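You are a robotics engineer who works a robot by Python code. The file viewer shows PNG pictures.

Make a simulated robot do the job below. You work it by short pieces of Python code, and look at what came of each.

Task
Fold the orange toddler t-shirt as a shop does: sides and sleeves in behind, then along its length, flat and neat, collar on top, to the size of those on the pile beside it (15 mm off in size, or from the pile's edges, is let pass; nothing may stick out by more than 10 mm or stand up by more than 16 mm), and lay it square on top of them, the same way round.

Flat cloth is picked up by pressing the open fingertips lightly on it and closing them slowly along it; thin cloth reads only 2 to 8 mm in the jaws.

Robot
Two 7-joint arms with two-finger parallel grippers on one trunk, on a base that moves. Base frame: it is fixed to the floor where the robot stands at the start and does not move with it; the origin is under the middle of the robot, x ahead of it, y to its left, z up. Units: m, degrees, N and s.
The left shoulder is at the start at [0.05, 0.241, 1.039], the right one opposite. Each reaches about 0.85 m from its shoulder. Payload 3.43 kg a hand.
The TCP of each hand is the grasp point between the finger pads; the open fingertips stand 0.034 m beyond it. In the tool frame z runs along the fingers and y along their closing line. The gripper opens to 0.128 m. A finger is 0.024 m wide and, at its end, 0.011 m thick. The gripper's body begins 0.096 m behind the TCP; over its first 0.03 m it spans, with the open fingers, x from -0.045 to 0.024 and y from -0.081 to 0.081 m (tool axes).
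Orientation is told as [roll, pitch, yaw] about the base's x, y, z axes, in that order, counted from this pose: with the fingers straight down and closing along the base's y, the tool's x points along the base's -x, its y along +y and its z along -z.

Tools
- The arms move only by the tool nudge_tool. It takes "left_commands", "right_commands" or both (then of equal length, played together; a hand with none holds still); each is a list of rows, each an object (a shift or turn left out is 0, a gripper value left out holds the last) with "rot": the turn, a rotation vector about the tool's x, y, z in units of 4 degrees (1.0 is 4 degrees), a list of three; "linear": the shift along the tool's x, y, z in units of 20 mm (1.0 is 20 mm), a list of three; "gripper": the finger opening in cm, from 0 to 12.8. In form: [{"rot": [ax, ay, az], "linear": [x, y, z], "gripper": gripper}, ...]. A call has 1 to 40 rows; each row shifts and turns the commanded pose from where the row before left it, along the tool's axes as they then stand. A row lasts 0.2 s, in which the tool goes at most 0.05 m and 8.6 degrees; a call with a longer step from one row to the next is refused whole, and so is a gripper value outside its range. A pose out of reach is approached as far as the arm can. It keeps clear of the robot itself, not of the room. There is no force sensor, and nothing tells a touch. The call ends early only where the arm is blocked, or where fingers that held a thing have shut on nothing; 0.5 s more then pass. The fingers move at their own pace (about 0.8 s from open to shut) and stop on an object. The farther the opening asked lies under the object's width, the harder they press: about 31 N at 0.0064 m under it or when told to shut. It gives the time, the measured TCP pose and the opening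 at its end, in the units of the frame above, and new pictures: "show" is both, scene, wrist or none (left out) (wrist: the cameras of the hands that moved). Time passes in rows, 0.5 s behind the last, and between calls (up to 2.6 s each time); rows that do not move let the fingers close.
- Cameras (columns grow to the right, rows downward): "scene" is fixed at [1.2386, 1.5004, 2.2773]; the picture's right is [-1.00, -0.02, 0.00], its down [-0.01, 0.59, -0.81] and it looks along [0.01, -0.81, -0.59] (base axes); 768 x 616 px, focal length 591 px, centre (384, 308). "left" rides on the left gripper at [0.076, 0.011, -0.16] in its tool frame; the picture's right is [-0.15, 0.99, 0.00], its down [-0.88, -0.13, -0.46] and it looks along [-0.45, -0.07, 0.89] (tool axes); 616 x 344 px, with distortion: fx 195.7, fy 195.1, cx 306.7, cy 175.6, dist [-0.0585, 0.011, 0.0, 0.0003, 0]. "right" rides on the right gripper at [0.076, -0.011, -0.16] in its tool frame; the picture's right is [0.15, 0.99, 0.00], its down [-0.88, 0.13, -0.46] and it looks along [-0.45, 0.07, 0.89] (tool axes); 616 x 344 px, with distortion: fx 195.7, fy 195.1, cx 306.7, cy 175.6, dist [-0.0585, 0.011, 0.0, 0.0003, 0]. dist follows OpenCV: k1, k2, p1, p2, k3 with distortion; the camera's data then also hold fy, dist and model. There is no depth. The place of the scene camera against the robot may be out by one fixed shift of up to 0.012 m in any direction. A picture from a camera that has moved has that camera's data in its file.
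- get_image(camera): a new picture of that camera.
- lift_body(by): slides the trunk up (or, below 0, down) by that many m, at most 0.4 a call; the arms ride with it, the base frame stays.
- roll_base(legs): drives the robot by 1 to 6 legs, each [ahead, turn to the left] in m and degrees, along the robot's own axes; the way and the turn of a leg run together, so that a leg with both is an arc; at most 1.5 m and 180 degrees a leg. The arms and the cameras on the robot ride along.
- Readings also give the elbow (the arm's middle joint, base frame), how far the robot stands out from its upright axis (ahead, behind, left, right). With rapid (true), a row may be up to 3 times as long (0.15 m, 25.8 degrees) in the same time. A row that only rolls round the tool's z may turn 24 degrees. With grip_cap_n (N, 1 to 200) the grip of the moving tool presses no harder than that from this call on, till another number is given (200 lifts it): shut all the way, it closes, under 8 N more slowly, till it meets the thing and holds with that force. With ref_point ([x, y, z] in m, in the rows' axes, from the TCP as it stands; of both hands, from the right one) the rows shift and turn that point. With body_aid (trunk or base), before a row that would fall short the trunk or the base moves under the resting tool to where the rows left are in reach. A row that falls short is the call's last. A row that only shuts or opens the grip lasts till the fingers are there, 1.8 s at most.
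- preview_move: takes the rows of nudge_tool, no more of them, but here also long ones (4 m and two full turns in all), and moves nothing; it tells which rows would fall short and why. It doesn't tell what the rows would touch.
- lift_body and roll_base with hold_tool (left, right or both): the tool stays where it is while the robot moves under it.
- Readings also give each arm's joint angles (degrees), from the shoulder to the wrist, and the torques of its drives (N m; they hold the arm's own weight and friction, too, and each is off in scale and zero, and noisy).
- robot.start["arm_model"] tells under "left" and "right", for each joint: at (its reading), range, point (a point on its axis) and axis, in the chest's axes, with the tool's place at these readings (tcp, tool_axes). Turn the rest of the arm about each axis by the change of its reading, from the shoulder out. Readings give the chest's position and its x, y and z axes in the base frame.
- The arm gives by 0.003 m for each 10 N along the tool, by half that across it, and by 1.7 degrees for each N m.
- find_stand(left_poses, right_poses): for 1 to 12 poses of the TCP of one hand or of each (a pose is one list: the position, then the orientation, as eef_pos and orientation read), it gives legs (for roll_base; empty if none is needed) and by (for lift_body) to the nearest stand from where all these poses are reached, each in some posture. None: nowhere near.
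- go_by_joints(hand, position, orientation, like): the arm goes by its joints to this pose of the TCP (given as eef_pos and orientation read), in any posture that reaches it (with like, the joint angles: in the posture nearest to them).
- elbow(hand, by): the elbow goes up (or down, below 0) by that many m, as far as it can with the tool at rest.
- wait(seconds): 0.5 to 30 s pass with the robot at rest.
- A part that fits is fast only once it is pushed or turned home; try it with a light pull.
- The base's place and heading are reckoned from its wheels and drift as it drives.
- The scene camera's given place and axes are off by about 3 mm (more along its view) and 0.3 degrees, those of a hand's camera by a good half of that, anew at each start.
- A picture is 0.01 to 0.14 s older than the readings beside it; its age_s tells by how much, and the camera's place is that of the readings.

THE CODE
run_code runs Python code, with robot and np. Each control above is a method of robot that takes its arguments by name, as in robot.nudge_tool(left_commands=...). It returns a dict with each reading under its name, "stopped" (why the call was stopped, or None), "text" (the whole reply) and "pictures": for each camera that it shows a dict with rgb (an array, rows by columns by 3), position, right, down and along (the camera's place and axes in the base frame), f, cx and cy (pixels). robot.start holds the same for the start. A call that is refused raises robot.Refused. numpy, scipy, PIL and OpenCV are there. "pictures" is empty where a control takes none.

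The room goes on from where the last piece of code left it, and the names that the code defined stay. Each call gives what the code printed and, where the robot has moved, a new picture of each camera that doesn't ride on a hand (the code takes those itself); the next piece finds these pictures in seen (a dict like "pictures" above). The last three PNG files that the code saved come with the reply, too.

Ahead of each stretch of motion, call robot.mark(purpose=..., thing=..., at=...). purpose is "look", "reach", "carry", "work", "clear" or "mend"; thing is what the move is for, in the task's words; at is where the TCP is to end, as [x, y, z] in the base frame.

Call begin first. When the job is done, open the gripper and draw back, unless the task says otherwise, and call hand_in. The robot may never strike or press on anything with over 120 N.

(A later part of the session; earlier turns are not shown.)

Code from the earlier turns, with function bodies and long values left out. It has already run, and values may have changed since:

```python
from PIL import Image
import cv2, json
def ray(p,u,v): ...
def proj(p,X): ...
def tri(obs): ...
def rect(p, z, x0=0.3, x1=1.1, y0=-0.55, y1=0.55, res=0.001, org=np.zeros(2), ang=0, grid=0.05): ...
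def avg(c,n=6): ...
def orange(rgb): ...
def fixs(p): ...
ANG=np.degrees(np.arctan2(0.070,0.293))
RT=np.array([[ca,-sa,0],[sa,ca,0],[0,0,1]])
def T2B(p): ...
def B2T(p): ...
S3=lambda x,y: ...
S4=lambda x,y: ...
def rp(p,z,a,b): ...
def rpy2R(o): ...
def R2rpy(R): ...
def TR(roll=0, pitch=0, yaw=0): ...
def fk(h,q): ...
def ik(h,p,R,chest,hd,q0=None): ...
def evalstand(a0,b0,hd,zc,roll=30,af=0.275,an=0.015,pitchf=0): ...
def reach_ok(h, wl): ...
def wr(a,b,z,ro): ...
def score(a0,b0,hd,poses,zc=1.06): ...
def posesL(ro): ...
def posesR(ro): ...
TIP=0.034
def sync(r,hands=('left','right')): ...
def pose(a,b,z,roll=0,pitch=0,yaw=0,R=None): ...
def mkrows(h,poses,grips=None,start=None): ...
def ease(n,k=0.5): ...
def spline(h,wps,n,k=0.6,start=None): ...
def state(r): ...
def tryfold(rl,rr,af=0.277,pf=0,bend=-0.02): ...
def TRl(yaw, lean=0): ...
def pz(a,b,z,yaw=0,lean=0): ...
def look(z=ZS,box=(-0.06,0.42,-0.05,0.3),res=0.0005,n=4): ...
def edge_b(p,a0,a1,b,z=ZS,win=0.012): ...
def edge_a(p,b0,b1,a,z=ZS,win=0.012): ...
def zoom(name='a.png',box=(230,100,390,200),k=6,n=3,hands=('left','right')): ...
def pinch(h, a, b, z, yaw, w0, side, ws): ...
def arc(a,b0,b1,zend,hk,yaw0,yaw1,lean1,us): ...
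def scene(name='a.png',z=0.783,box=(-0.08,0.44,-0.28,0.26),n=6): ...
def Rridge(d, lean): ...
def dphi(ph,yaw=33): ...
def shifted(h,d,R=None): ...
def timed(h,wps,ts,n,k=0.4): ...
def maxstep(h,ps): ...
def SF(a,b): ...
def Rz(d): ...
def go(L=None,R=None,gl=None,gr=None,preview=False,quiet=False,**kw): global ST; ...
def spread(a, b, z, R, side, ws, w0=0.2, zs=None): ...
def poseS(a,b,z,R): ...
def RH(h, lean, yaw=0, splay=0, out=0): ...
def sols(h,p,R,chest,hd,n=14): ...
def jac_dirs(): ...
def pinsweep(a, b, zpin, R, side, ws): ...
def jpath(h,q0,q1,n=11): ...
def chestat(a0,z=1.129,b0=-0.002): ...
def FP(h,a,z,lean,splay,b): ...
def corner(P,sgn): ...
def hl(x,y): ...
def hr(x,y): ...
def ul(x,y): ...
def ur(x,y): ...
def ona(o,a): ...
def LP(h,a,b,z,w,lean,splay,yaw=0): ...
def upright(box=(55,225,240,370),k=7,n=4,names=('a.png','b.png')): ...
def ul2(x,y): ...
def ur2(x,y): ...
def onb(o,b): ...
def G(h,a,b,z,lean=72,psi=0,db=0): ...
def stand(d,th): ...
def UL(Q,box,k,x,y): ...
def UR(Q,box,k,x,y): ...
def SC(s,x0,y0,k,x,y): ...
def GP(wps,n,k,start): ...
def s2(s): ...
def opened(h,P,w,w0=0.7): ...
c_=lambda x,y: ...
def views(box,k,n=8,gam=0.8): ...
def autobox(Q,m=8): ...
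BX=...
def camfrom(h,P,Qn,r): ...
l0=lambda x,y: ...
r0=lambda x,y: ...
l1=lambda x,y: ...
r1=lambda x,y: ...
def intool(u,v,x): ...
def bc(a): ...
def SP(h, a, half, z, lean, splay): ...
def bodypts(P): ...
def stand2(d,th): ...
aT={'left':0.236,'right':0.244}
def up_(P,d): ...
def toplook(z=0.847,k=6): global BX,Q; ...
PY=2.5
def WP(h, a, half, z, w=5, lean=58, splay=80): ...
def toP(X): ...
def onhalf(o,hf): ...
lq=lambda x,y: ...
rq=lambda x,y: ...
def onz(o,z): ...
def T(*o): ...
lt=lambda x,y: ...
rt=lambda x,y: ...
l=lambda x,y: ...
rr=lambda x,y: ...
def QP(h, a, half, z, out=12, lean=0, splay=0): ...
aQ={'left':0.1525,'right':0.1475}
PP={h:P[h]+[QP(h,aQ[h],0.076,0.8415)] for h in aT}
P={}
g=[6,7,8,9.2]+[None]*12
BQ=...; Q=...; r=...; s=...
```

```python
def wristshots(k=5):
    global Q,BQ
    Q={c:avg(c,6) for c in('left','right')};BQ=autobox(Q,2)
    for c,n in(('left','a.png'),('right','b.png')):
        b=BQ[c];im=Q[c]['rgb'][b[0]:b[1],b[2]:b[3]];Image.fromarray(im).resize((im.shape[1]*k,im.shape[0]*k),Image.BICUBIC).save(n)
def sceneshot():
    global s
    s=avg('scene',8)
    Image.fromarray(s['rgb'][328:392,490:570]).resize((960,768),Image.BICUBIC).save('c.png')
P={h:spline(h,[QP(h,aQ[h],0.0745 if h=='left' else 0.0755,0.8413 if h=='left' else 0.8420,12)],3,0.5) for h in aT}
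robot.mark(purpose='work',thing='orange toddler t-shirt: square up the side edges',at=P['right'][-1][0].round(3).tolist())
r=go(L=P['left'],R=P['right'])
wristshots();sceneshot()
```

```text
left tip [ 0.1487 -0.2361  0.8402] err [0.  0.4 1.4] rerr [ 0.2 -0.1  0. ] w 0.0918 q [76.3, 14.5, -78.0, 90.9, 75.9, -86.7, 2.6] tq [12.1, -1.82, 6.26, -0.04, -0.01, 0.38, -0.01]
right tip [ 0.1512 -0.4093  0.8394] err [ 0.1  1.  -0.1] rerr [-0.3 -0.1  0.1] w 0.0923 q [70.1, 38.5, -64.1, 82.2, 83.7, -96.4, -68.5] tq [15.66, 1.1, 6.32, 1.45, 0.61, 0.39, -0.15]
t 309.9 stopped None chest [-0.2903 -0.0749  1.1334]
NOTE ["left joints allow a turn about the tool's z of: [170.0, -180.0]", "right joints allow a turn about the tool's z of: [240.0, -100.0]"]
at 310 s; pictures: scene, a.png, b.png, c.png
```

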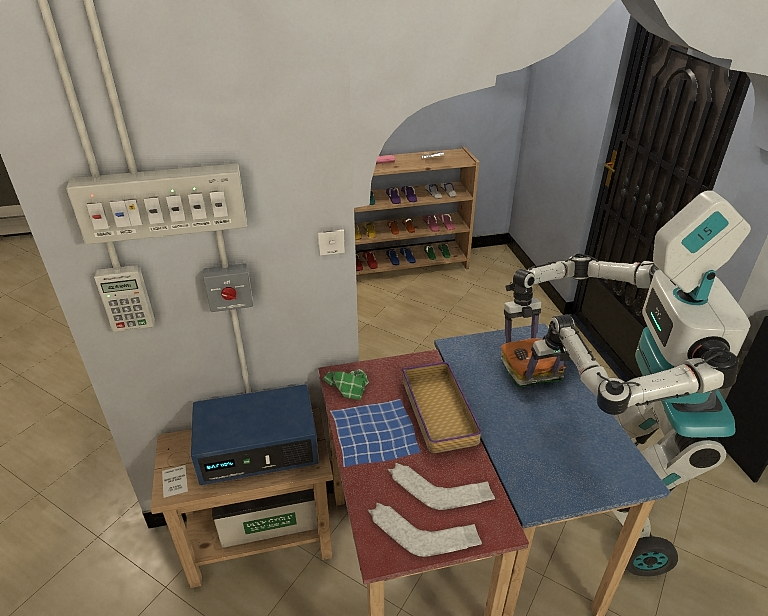

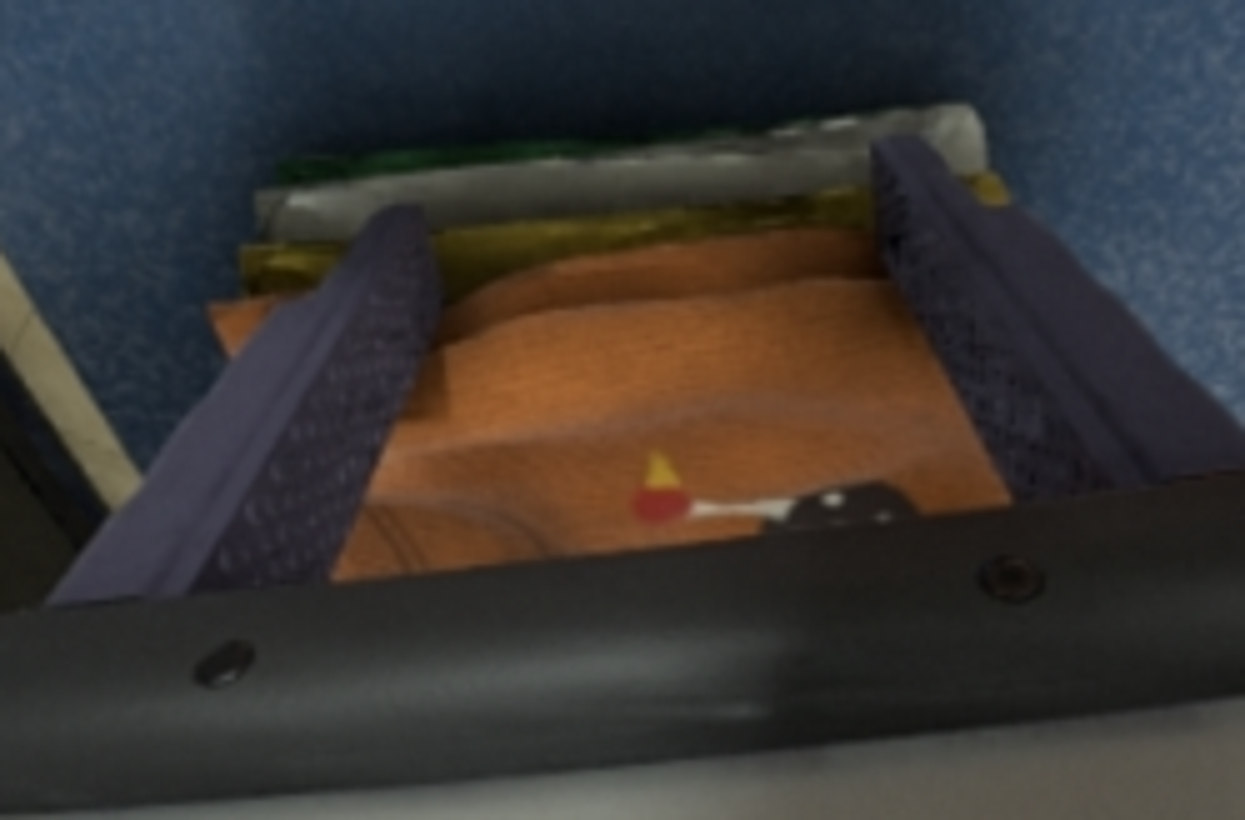

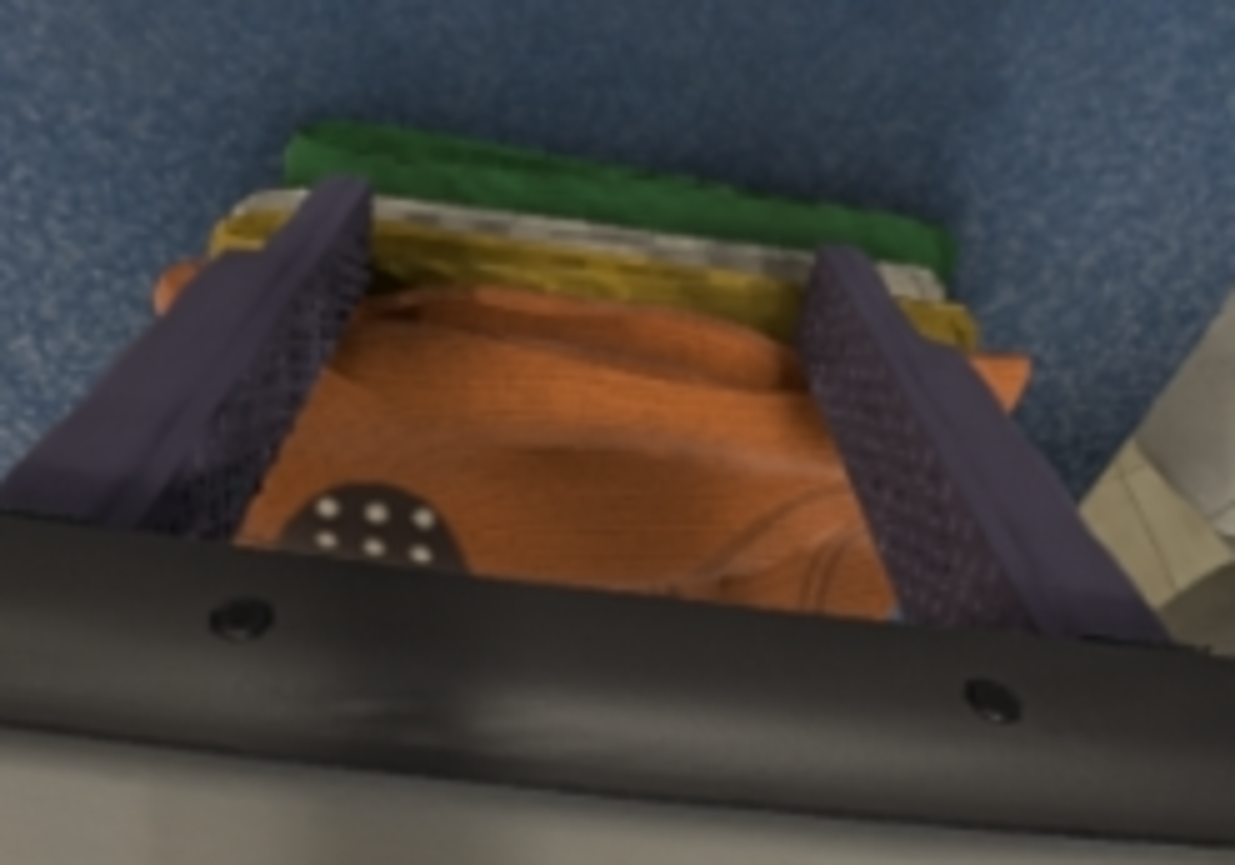

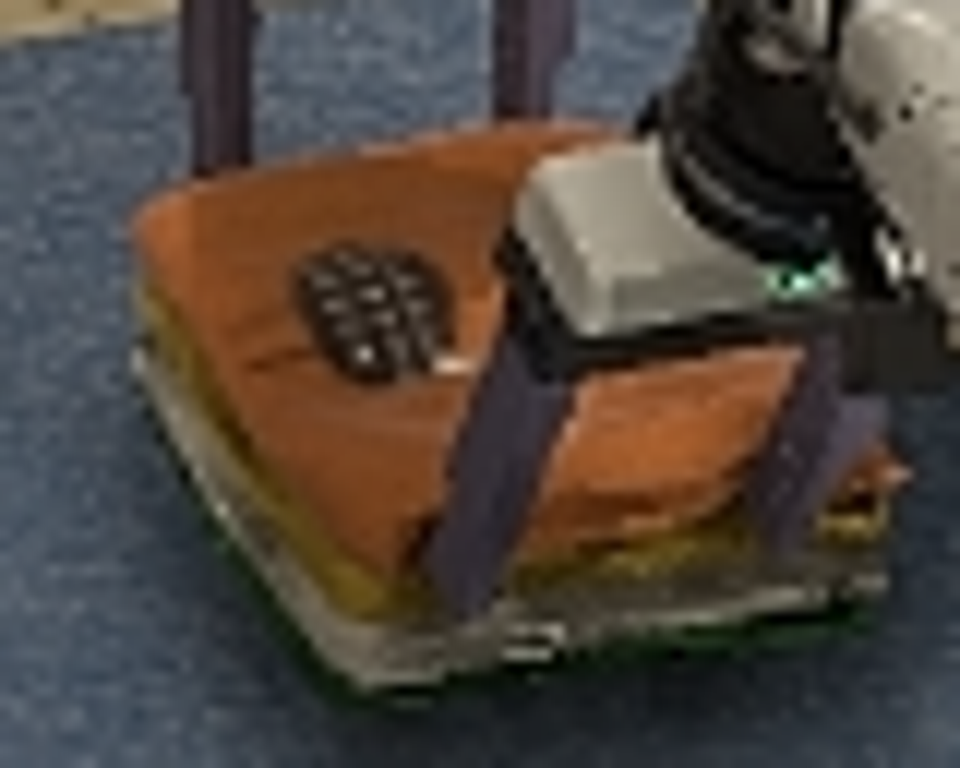

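```python
P={}
for h in aT:
    W=[QP(h,aQ[h],0.084,0.8440,12),QP(h,aQ[h],0.104,0.8500,15),QP(h,0.150,0.135,0.870,40)]
    P[h]=spline(h,W[:2],5,0.2)+spline(h,W[2:],6,0.4,start=W[1])
    print(maxstep(h,P[h]))
r=go(L=P['left'],R=P['right'],preview=True)
if 'every row' in r['text']:
    robot.mark(purpose='clear',thing='orange toddler t-shirt',at=P['right'][-1][0].round(3).tolist())
    r=go(L=P['left'],R=P['right'])
    wristshots(6);sceneshot();print(BQ,[toP(Q[c]['position']).round(3) for c in Q])
```

```text
(np.float64(0.009), np.float64(5.0))
(np.float64(0.009), np.float64(5.0))
every row is in reach
left tip [ 0.1429 -0.1783  0.8631] err [-0.7  0.6  0.8] rerr [-0.2  0.1  0.1] w 0.0918 q [60.7, 45.9, -67.7, 117.9, 76.0, -59.4, -5.3] tq [9.68, 0.86, 6.24, 0.45, 0.2, 0.7, -0.06]
right tip [ 0.1558 -0.4655  0.8619] err [-0.4  1.4 -0.4] rerr [ 0.1 -0.   0.1] w 0.0923 q [69.6, 37.9, -55.3, 47.9, 103.3, -103.0, -98.5] tq [16.74, 2.88, 4.46, 2.36, 0.81, 0.16, -0.08]
t 312.6 stopped None chest [-0.2902 -0.0747  1.1315]
NOTE ["left joints allow a turn about the tool's z of: [170.0, -180.0]", "right joints allow a turn about the tool's z of: [270.0, -70.0]"]
{'left': (113, 219, 219, 401), 'right': (111, 220, 217, 397)} [array([0.16 , 0.327, 0.963]), array([ 0.162, -0.325,  0.96 ])]
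at 313 s; pictures: scene, a.png, b.png, c.png
```

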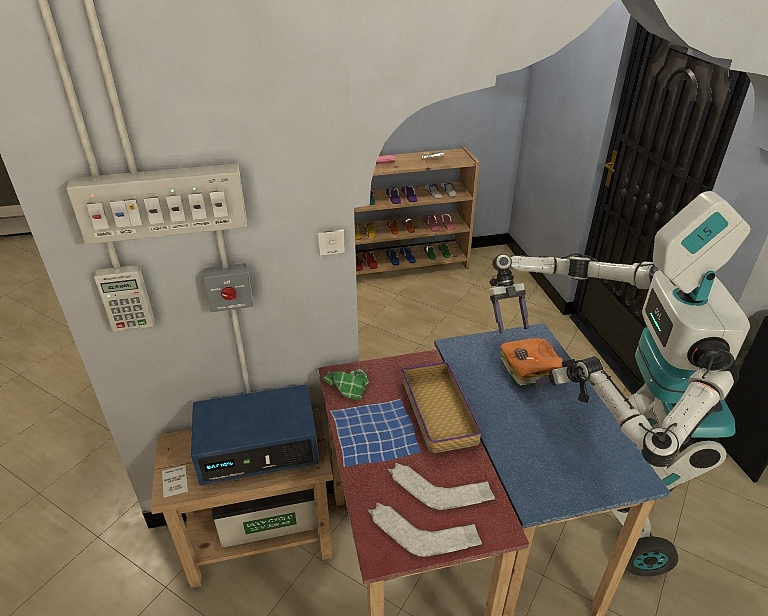

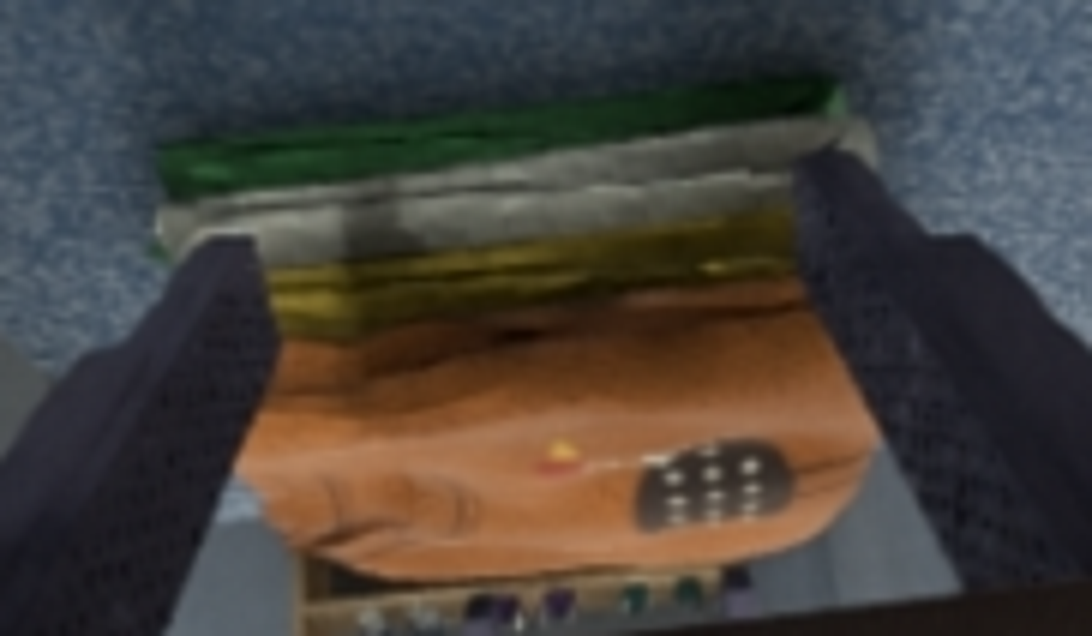

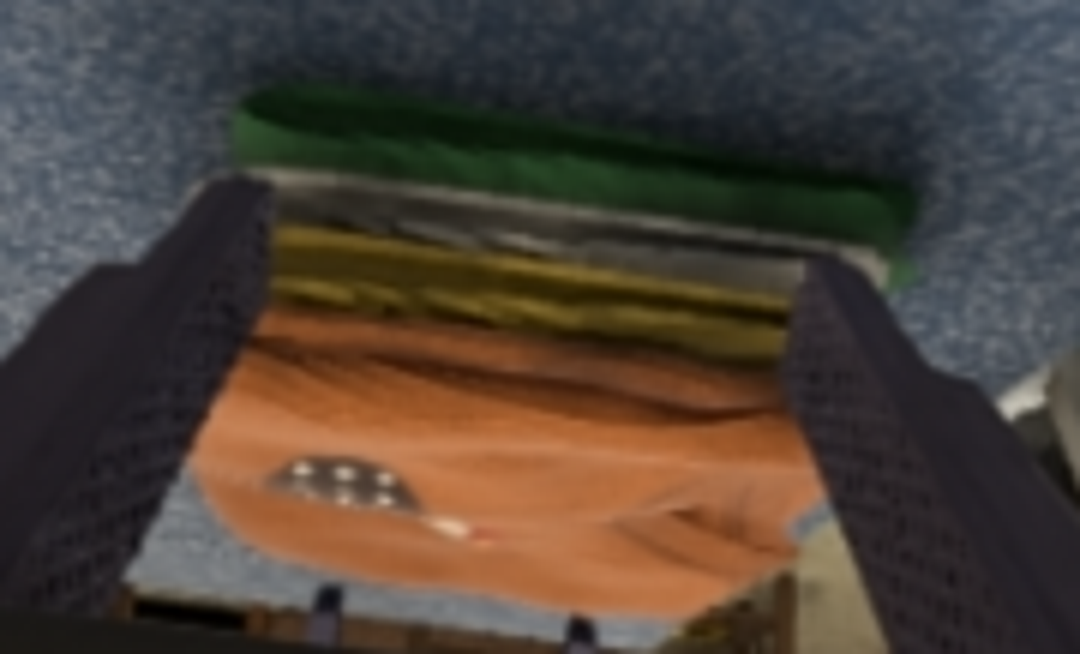

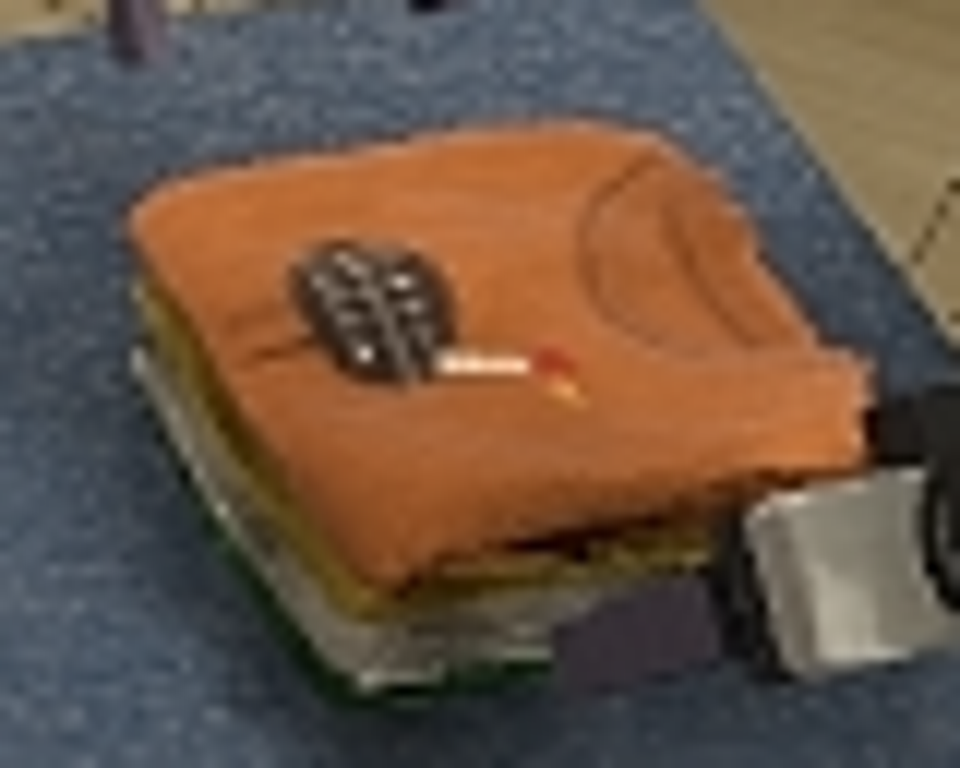

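```python
QL=Q;BL=dict(BQ)
l=lambda x,y:(QL['left'],BL['left'][2]+x/6-0.5,BL['left'][0]+y/6-0.5); rr=lambda x,y:(QL['right'],BL['right'][2]+x/6-0.5,BL['right'][0]+y/6-0.5)
print('right ridge from left cam')
for x,y in((330,562),(400,580),(500,578),(600,570),(700,562),(780,551),(830,530)): print('  ',[onhalf(l(x,y),hf) for hf in(-0.06,-0.07)])
print('left ridge from right cam')
for x,y in((760,575),(680,614),(600,614),(500,598),(400,585),(310,568),(240,540)): print('  ',[onhalf(rr(x,y),hf) for hf in(0.06,0.07)])
print('left crest from left cam',[[onhalf(l(x,y),hf) for hf in(0.06,0.07)] for x,y in((300,455),(450,430),(600,410),(750,412))])
print('right crest from right cam',[[onhalf(rr(x,y),hf) for hf in(-0.06,-0.07)] for x,y in((300,428),(450,442),(600,455),(750,470))])
print('beak',T(l(563,452),rr(478,537)))
for a_,b_ in (((752,513),(302,469)),((714,515),(344,473)),((678,519),(385,479))):print('dot',T(l(*a_),rr(*b_)))
print('yellow/orange boundary L',[onhalf(l(x,y),0.086) for x,y in((300,342),(420,322),(640,292),(780,279))])
print('yellow/orange boundary R',[onhalf(rr(x,y),-0.086) for x,y in((290,307),(450,322),(620,345),(760,367))])
print('yellow/white L',[onhalf(l(x,y),0.086) for x,y in((300,268),(500,245),(760,212))],'R',[onhalf(rr(x,y),-0.086) for x,y in((300,224),(500,252),(760,293))])
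print('white/green L',[onhalf(l(x,y),0.088) for x,y in((300,192),(500,160),(760,124))],'green bottom',[onhalf(l(x,y),0.082) for x,y in((300,130),(500,112),(760,82))])
```

```text
right ridge from left cam
   [array([ 0.0577, -0.06  ,  0.8571]), array([ 0.055 , -0.07  ,  0.8543])]
   [array([ 0.0818, -0.06  ,  0.8662]), array([ 0.0798, -0.07  ,  0.8637])]
   [array([ 0.1159, -0.06  ,  0.8695]), array([ 0.1148, -0.07  ,  0.8671])]
   [array([ 0.1496, -0.06  ,  0.8708]), array([ 0.1494, -0.07  ,  0.8685])]
   [array([ 0.1829, -0.06  ,  0.8722]), array([ 0.1835, -0.07  ,  0.8698])]
   [array([ 0.2096, -0.06  ,  0.8717]), array([ 0.2109, -0.07  ,  0.8694])]
   [array([ 0.2271, -0.06  ,  0.8667]), array([ 0.2288, -0.07  ,  0.8643])]
left ridge from right cam
   [array([0.0515, 0.06  , 0.8541]), array([0.0486, 0.07  , 0.8513])]
   [array([0.0787, 0.06  , 0.871 ]), array([0.0766, 0.07  , 0.8687])]
   [array([0.1058, 0.06  , 0.8742]), array([0.1044, 0.07  , 0.872 ])]
   [array([0.1397, 0.06  , 0.873 ]), array([0.1391, 0.07  , 0.8707])]
   [array([0.1731, 0.06  , 0.8728]), array([0.1733, 0.07  , 0.8705])]
   [array([0.2032, 0.06  , 0.8709]), array([0.2042, 0.07  , 0.8685])]
   [array([0.2275, 0.06  , 0.8645]), array([0.2292, 0.07  , 0.862 ])]
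left crest from left cam [[array([0.0826, 0.06  , 0.8618]), array([0.0855, 0.07  , 0.8656])], [array([0.1203, 0.06  , 0.8603]), array([0.1218, 0.07  , 0.8641])], [array([0.1574, 0.06  , 0.86  ]), array([0.1575, 0.07  , 0.8639])], [array([0.193 , 0.06  , 0.8654]), array([0.1917, 0.07  , 0.8691])]]
right crest from right cam [[array([ 0.1984, -0.06  ,  0.8654]), array([ 0.197, -0.07 ,  0.869])], [array([ 0.1627, -0.06  ,  0.864 ]), array([ 0.1627, -0.07  ,  0.8676])], [array([ 0.1263, -0.06  ,  0.8623]), array([ 0.1277, -0.07  ,  0.866 ])], [array([ 0.0891, -0.06  ,  0.8611]), array([ 0.0918, -0.07  ,  0.8648])]]
beak (array([0.1482, 0.0346, 0.8604]), [0.0021, 0.0021])
dot (array([ 0.1997, -0.0303,  0.8659]), [0.0004, 0.0004])
dot (array([ 0.1884, -0.0298,  0.8652]), [0.0008, 0.0008])
dot (array([ 0.1774, -0.0291,  0.8653]), [0.001, 0.001])
yellow/orange boundary L [array([0.0906, 0.086 , 0.8438]), array([0.119 , 0.086 , 0.8428]), array([0.17  , 0.086 , 0.8426]), array([0.2017, 0.086 , 0.844 ])]
yellow/orange boundary R [array([ 0.2021, -0.086 ,  0.8466]), array([ 0.1663, -0.086 ,  0.8448]), array([ 0.1273, -0.086 ,  0.8447]), array([ 0.0946, -0.086 ,  0.8454])]
yellow/white L [array([0.0909, 0.086 , 0.8242]), array([0.1392, 0.086 , 0.8255]), array([0.2002, 0.086 , 0.8261])] R [array([ 0.2036, -0.086 ,  0.8252]), array([ 0.1571, -0.086 ,  0.8251]), array([ 0.0951, -0.086 ,  0.8261])]
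white/green L [array([0.0918, 0.088 , 0.8042]), array([0.1413, 0.088 , 0.8032]), array([0.2041, 0.088 , 0.8033])] green bottom [array([0.0903, 0.082 , 0.7815]), array([0.1421, 0.082 , 0.785 ]), array([0.2073, 0.082 , 0.787 ])]
at 313 s; pictures: none, as the robot has not moved
```

```python
P={}
for h in aT:
    W=[QP(h,0.175,0.115,0.935,22,22,4),SP(h,0.225,0.062,1.015,48,8)]
    P[h]=spline(h,W,14,0.6)
    print(maxstep(h,P[h]))
r=go(L=P['left'],R=P['right'],preview=True)
if 'every row' in r['text']:
    robot.mark(purpose='clear',thing='orange toddler t-shirt',at=P['right'][-1][0].round(3).tolist())
    r=go(L=P['left'],R=P['right'])
    Q=toplook();QT=Q
```

```text
(np.float64(0.017), np.float64(5.9))
(np.float64(0.017), np.float64(5.9))
every row is in reach
left tip [ 0.2231 -0.2451  1.0164] err [-0.3  0.4  1.4] rerr [-0.1  0.2  0.3] w 0.0918 q [101.1, 3.9, -88.4, 99.5, 54.6, -102.6, 11.1] tq [11.67, 1.0, 6.35, -2.12, -0.78, -0.13, -0.08]
right tip [ 0.2294 -0.3922  1.0148] err [-0.5  0.9 -0.2] rerr [-0.1  0.1  0.3] w 0.0923 q [71.4, 51.8, -54.3, 114.3, 63.6, -71.8, -59.8] tq [13.78, 1.89, 6.62, -0.12, -0.07, 0.81, -0.24]
t 315.9 stopped None chest [-0.2901 -0.0748  1.1308]
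NOTE ["left joints allow a turn about the tool's z of: [190.0, -170.0]", "right joints allow a turn about the tool's z of: [280.0, -120.0]"]
{'left': (117, 307, 62, 284), 'right': (114, 306, 325, 554)}
at 316 s; pictures: scene, a.png, b.png, c.png
```

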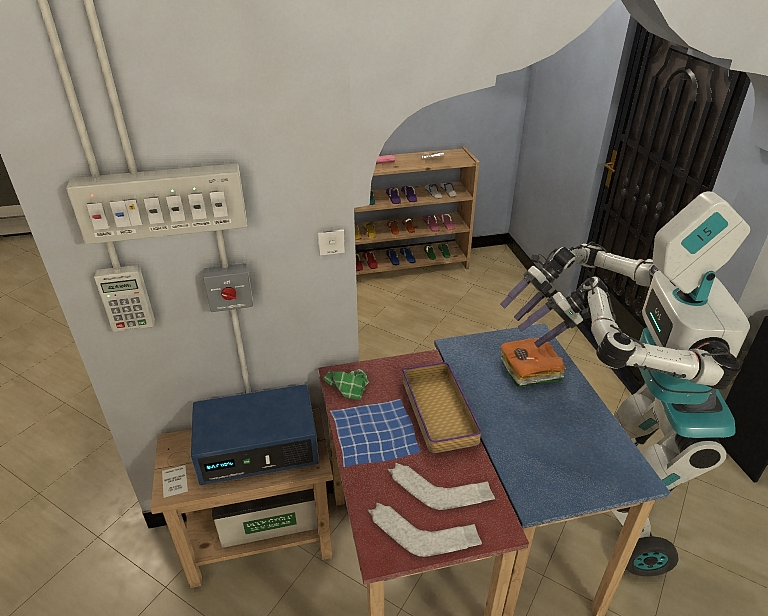

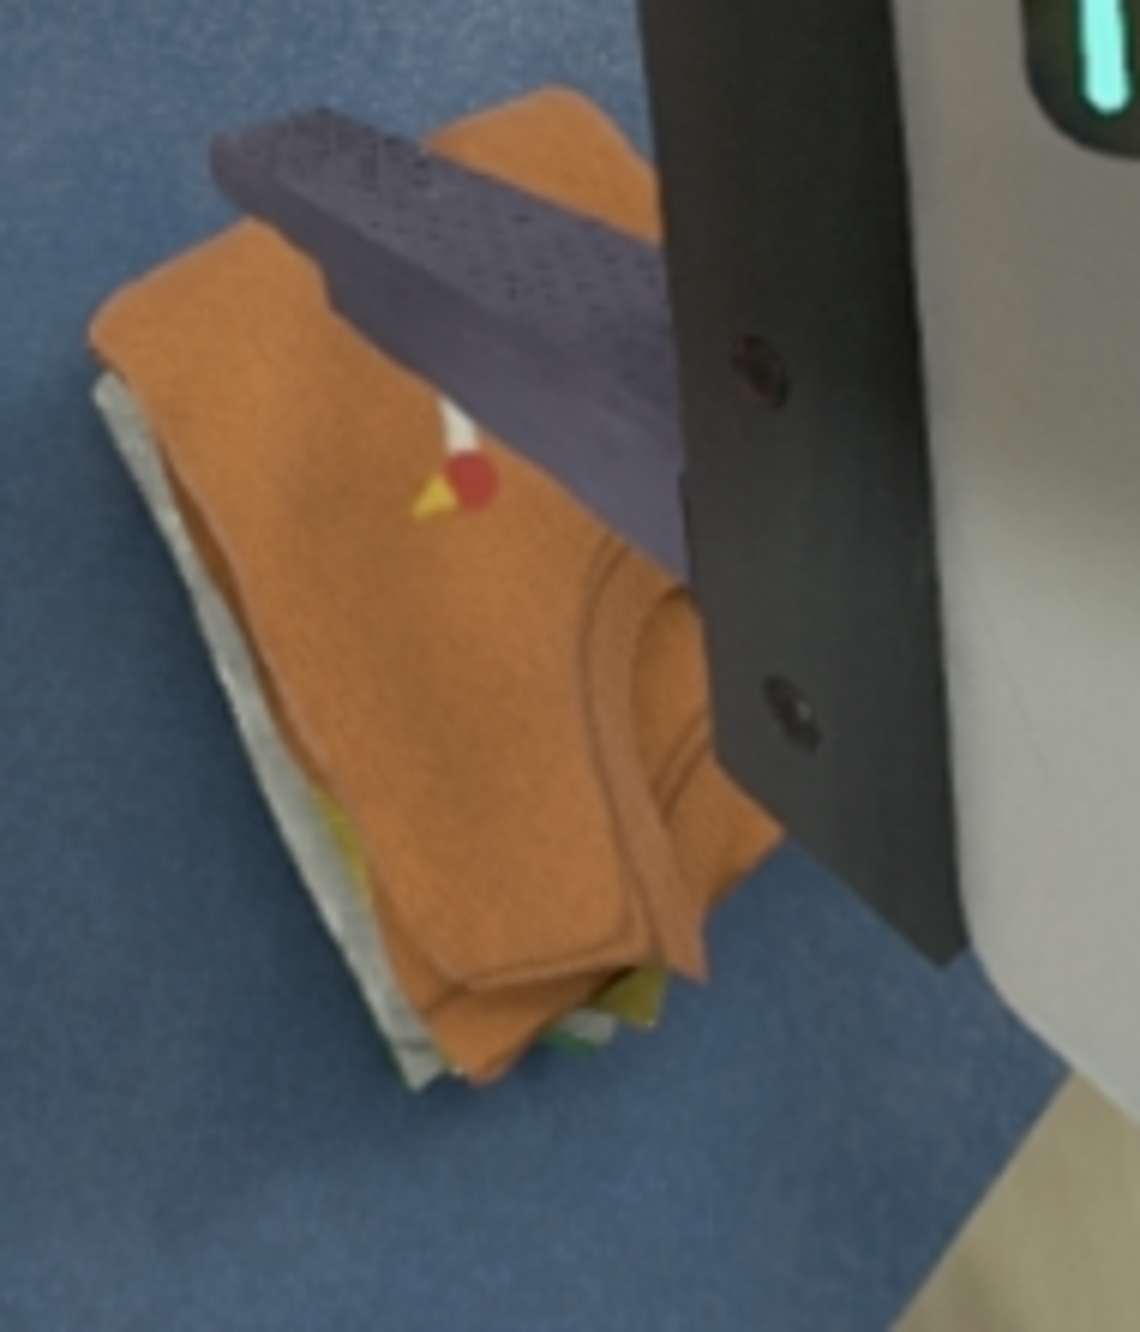

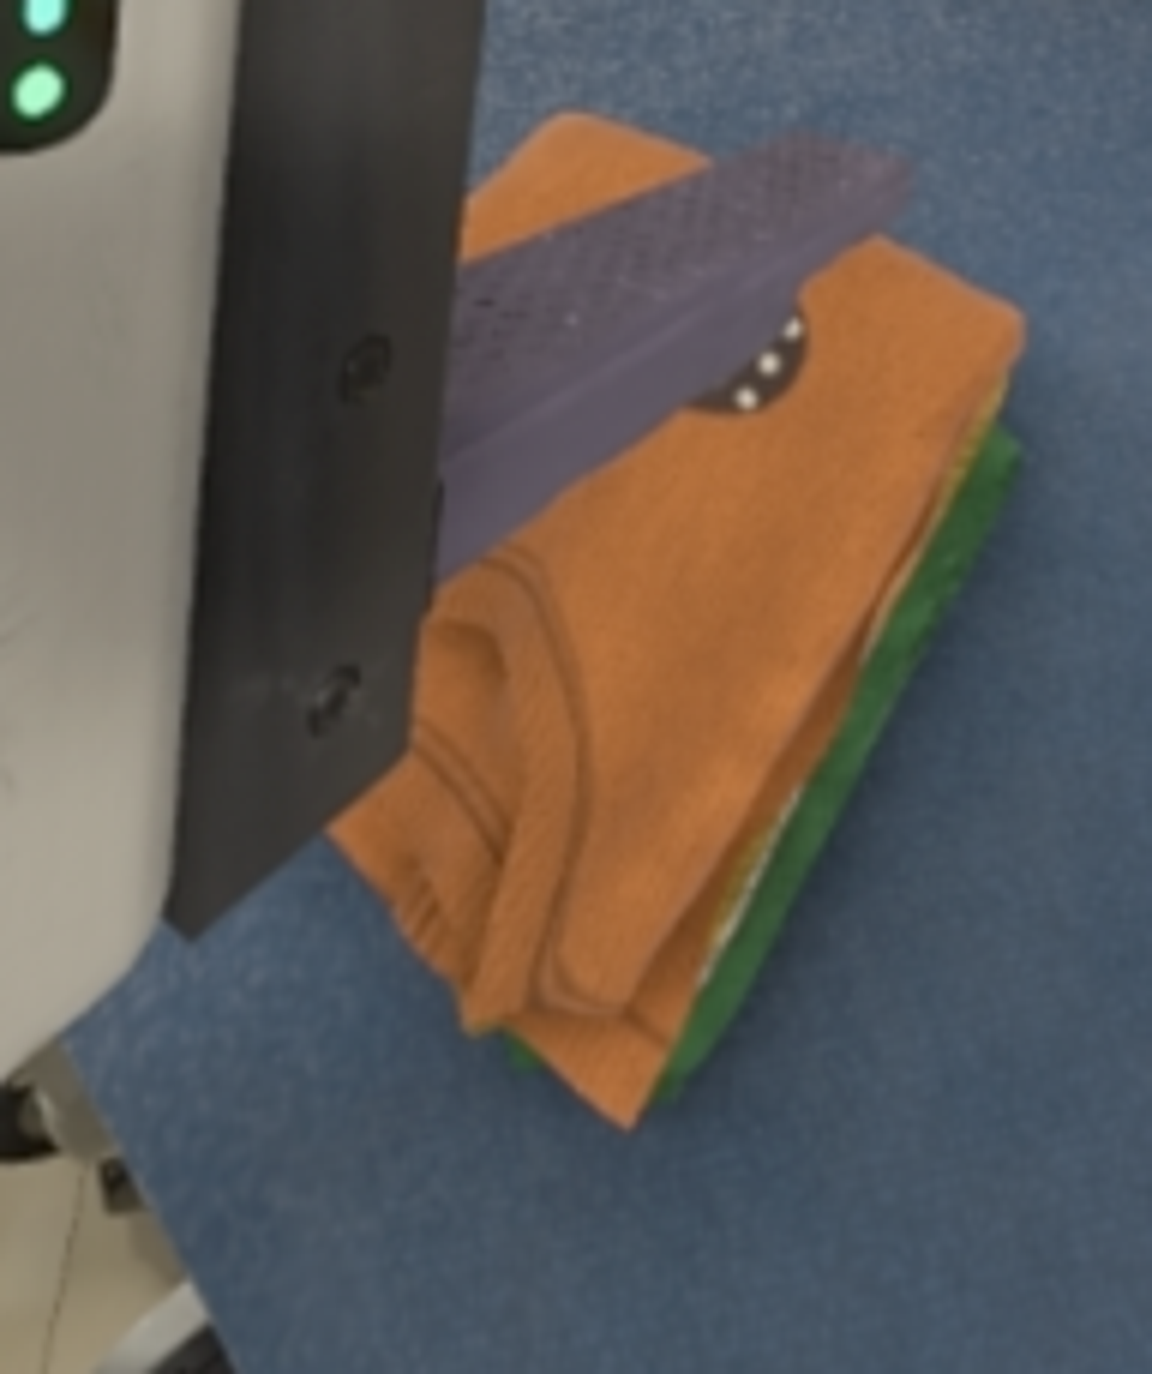

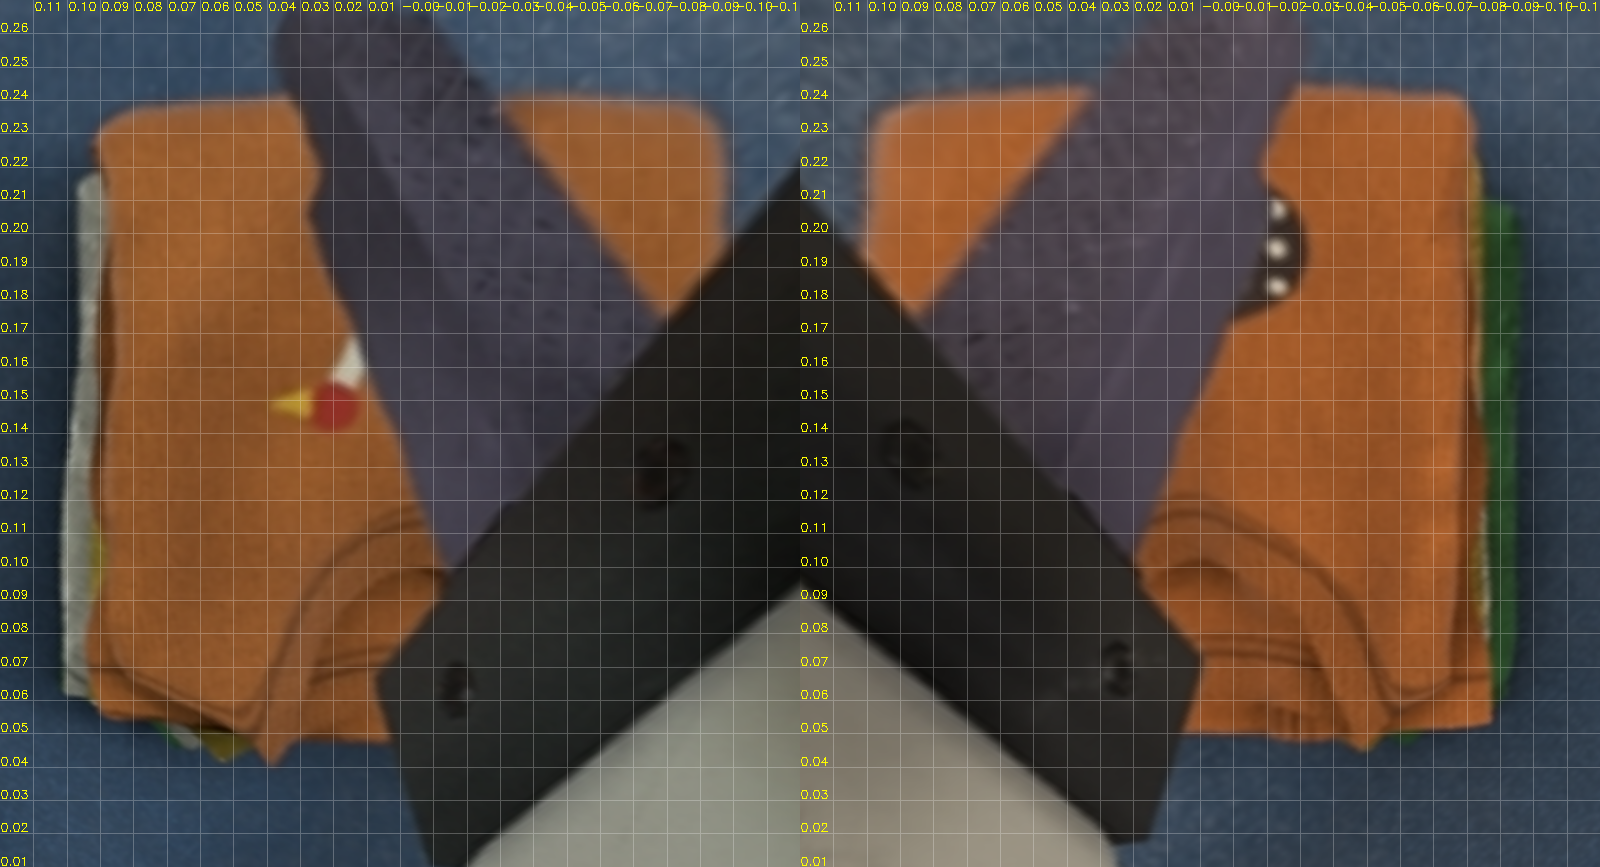

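```python
r=robot.wait(seconds=3)
Q2={c:avg(c,6) for c in('left','right')}
for c in Q2:
    b=BX[c];A=QT[c]['rgb'][b[0]:b[1],b[2]:b[3]].astype(np.float32).mean(2);B=Q2[c]['rgb'][b[0]:b[1],b[2]:b[3]].astype(np.float32).mean(2)
    print(c,'diff mean/max',np.abs(A-B).mean().round(2),np.abs(cv2.blur(A-B,(3,3))).max().round(1))
s=avg('scene',8);s0=robot.start['pictures']['scene']['rgb']
box=(slice(300,590),slice(300,680))
Image.fromarray(np.hstack([s0[box],s['rgb'][box]])).resize((1520,580),Image.BICUBIC).save('a.png')
Image.fromarray(np.hstack([s0[322:398,485:580],s['rgb'][322:398,485:580]])).resize((1520,608),Image.BICUBIC).save('b.png')
print(r['left_width'],r['right_width'])
```

```text
left diff mean/max 1.13 19.0
right diff mean/max 2.46 16.0
0.0918 0.0923
at 319 s; pictures: scene, a.png, b.png
```

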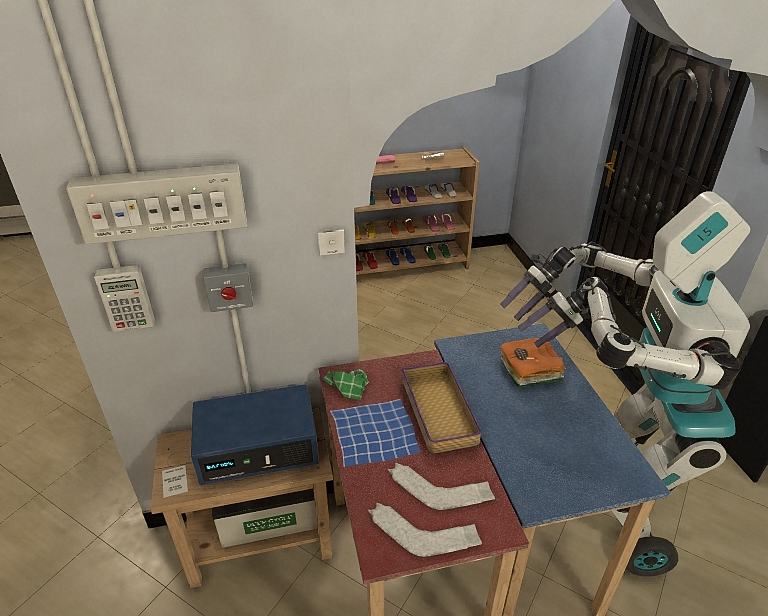

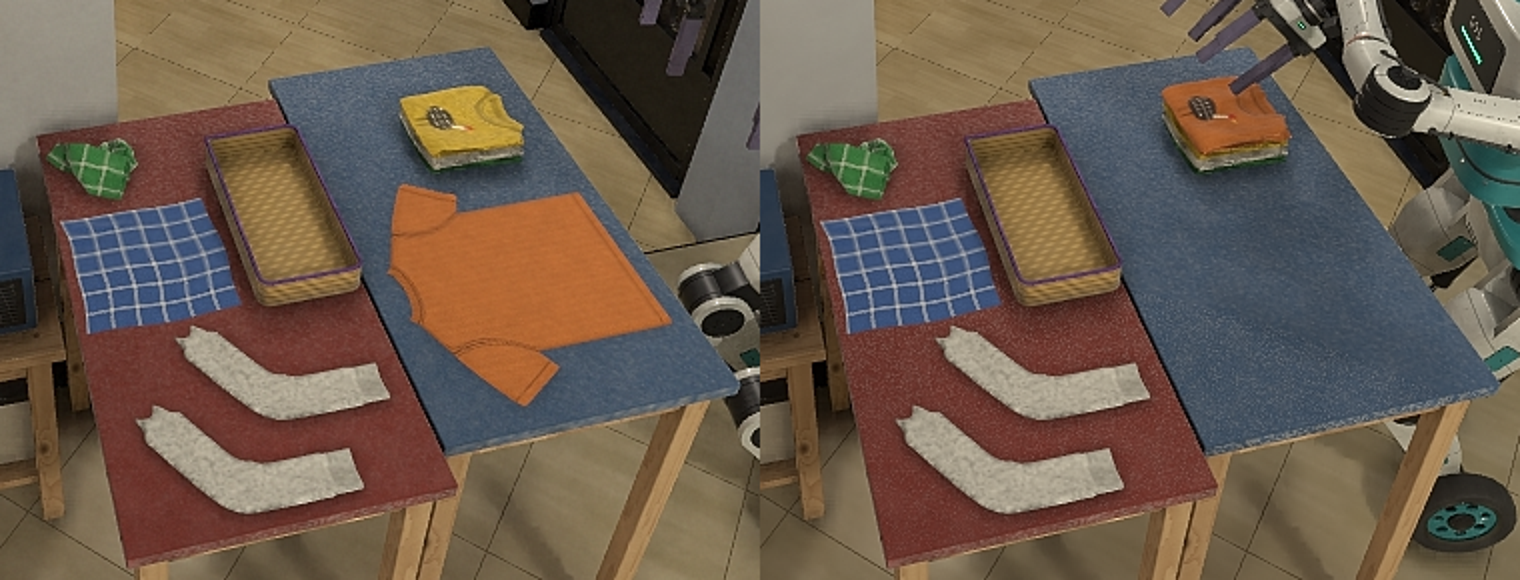

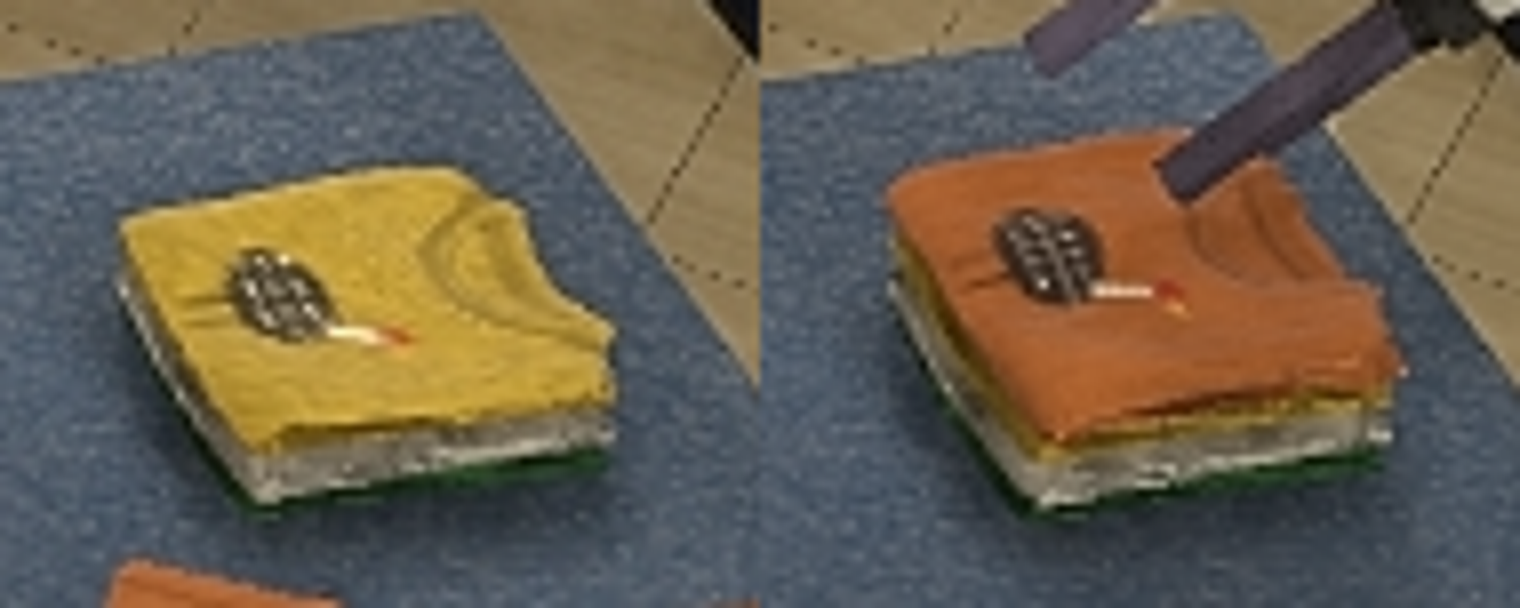

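```python
org=T2B([0,bc(0),0])[:2]
def outline(QQ):
    o={}
    for c in QQ:
        im=rect(QQ[c],0.847,0.01,0.27,-0.12,0.12,0.0003,org,ANG+2.5,0).astype(float)
        m=(im[...,0]>1.35*im[...,1])&(im[...,0]>1.7*im[...,2])&(im[...,0]>50)
        v=[]
        for a in np.arange(0.06,0.231,0.01):
            row=np.where(m[int((0.27-a)/0.0003)])[0]
            v.append(0.12-0.0003*(row.min() if c=='left' else row.max()))
        rows=np.where(m.sum(1)>5)[0]
        o[c]=np.array(v);print(c,(o[c]*1000).round(0).astype(int).tolist(),'a',round(0.27-0.0003*rows.max(),4),round(0.27-0.0003*rows.min(),4))
    print('max width',round(o['left'].max()-o['right'].min(),4),'median',round(float(np.median(o['left']-o['right'])),4))
outline(QT);outline(Q2)
```

```text
left [91, 93, 94, 91, 88, 90, 92, 92, 91, 90, 91, 91, 90, 88, 87, 87, 91, 89] a 0.0423 0.24
right [-87, -86, -85, -83, -82, -83, -85, -85, -85, -82, -83, -83, -83, -82, -81, -82, -82, -82] a 0.0459 0.2433
max width 0.1809 median 0.1734
left [91, 94, 94, 92, 88, 90, 92, 92, 91, 90, 91, 91, 90, 88, 87, 88, 91, 89] a 0.0426 0.24
right [-87, -86, -85, -83, -82, -83, -85, -85, -84, -83, -83, -83, -83, -82, -82, -82, -82, -82] a 0.0459 0.2433
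max width 0.1809 median 0.1735
at 319 s; pictures: none, as the robot has not moved
```

Request:
hand_in()

```text
Handed in.
```

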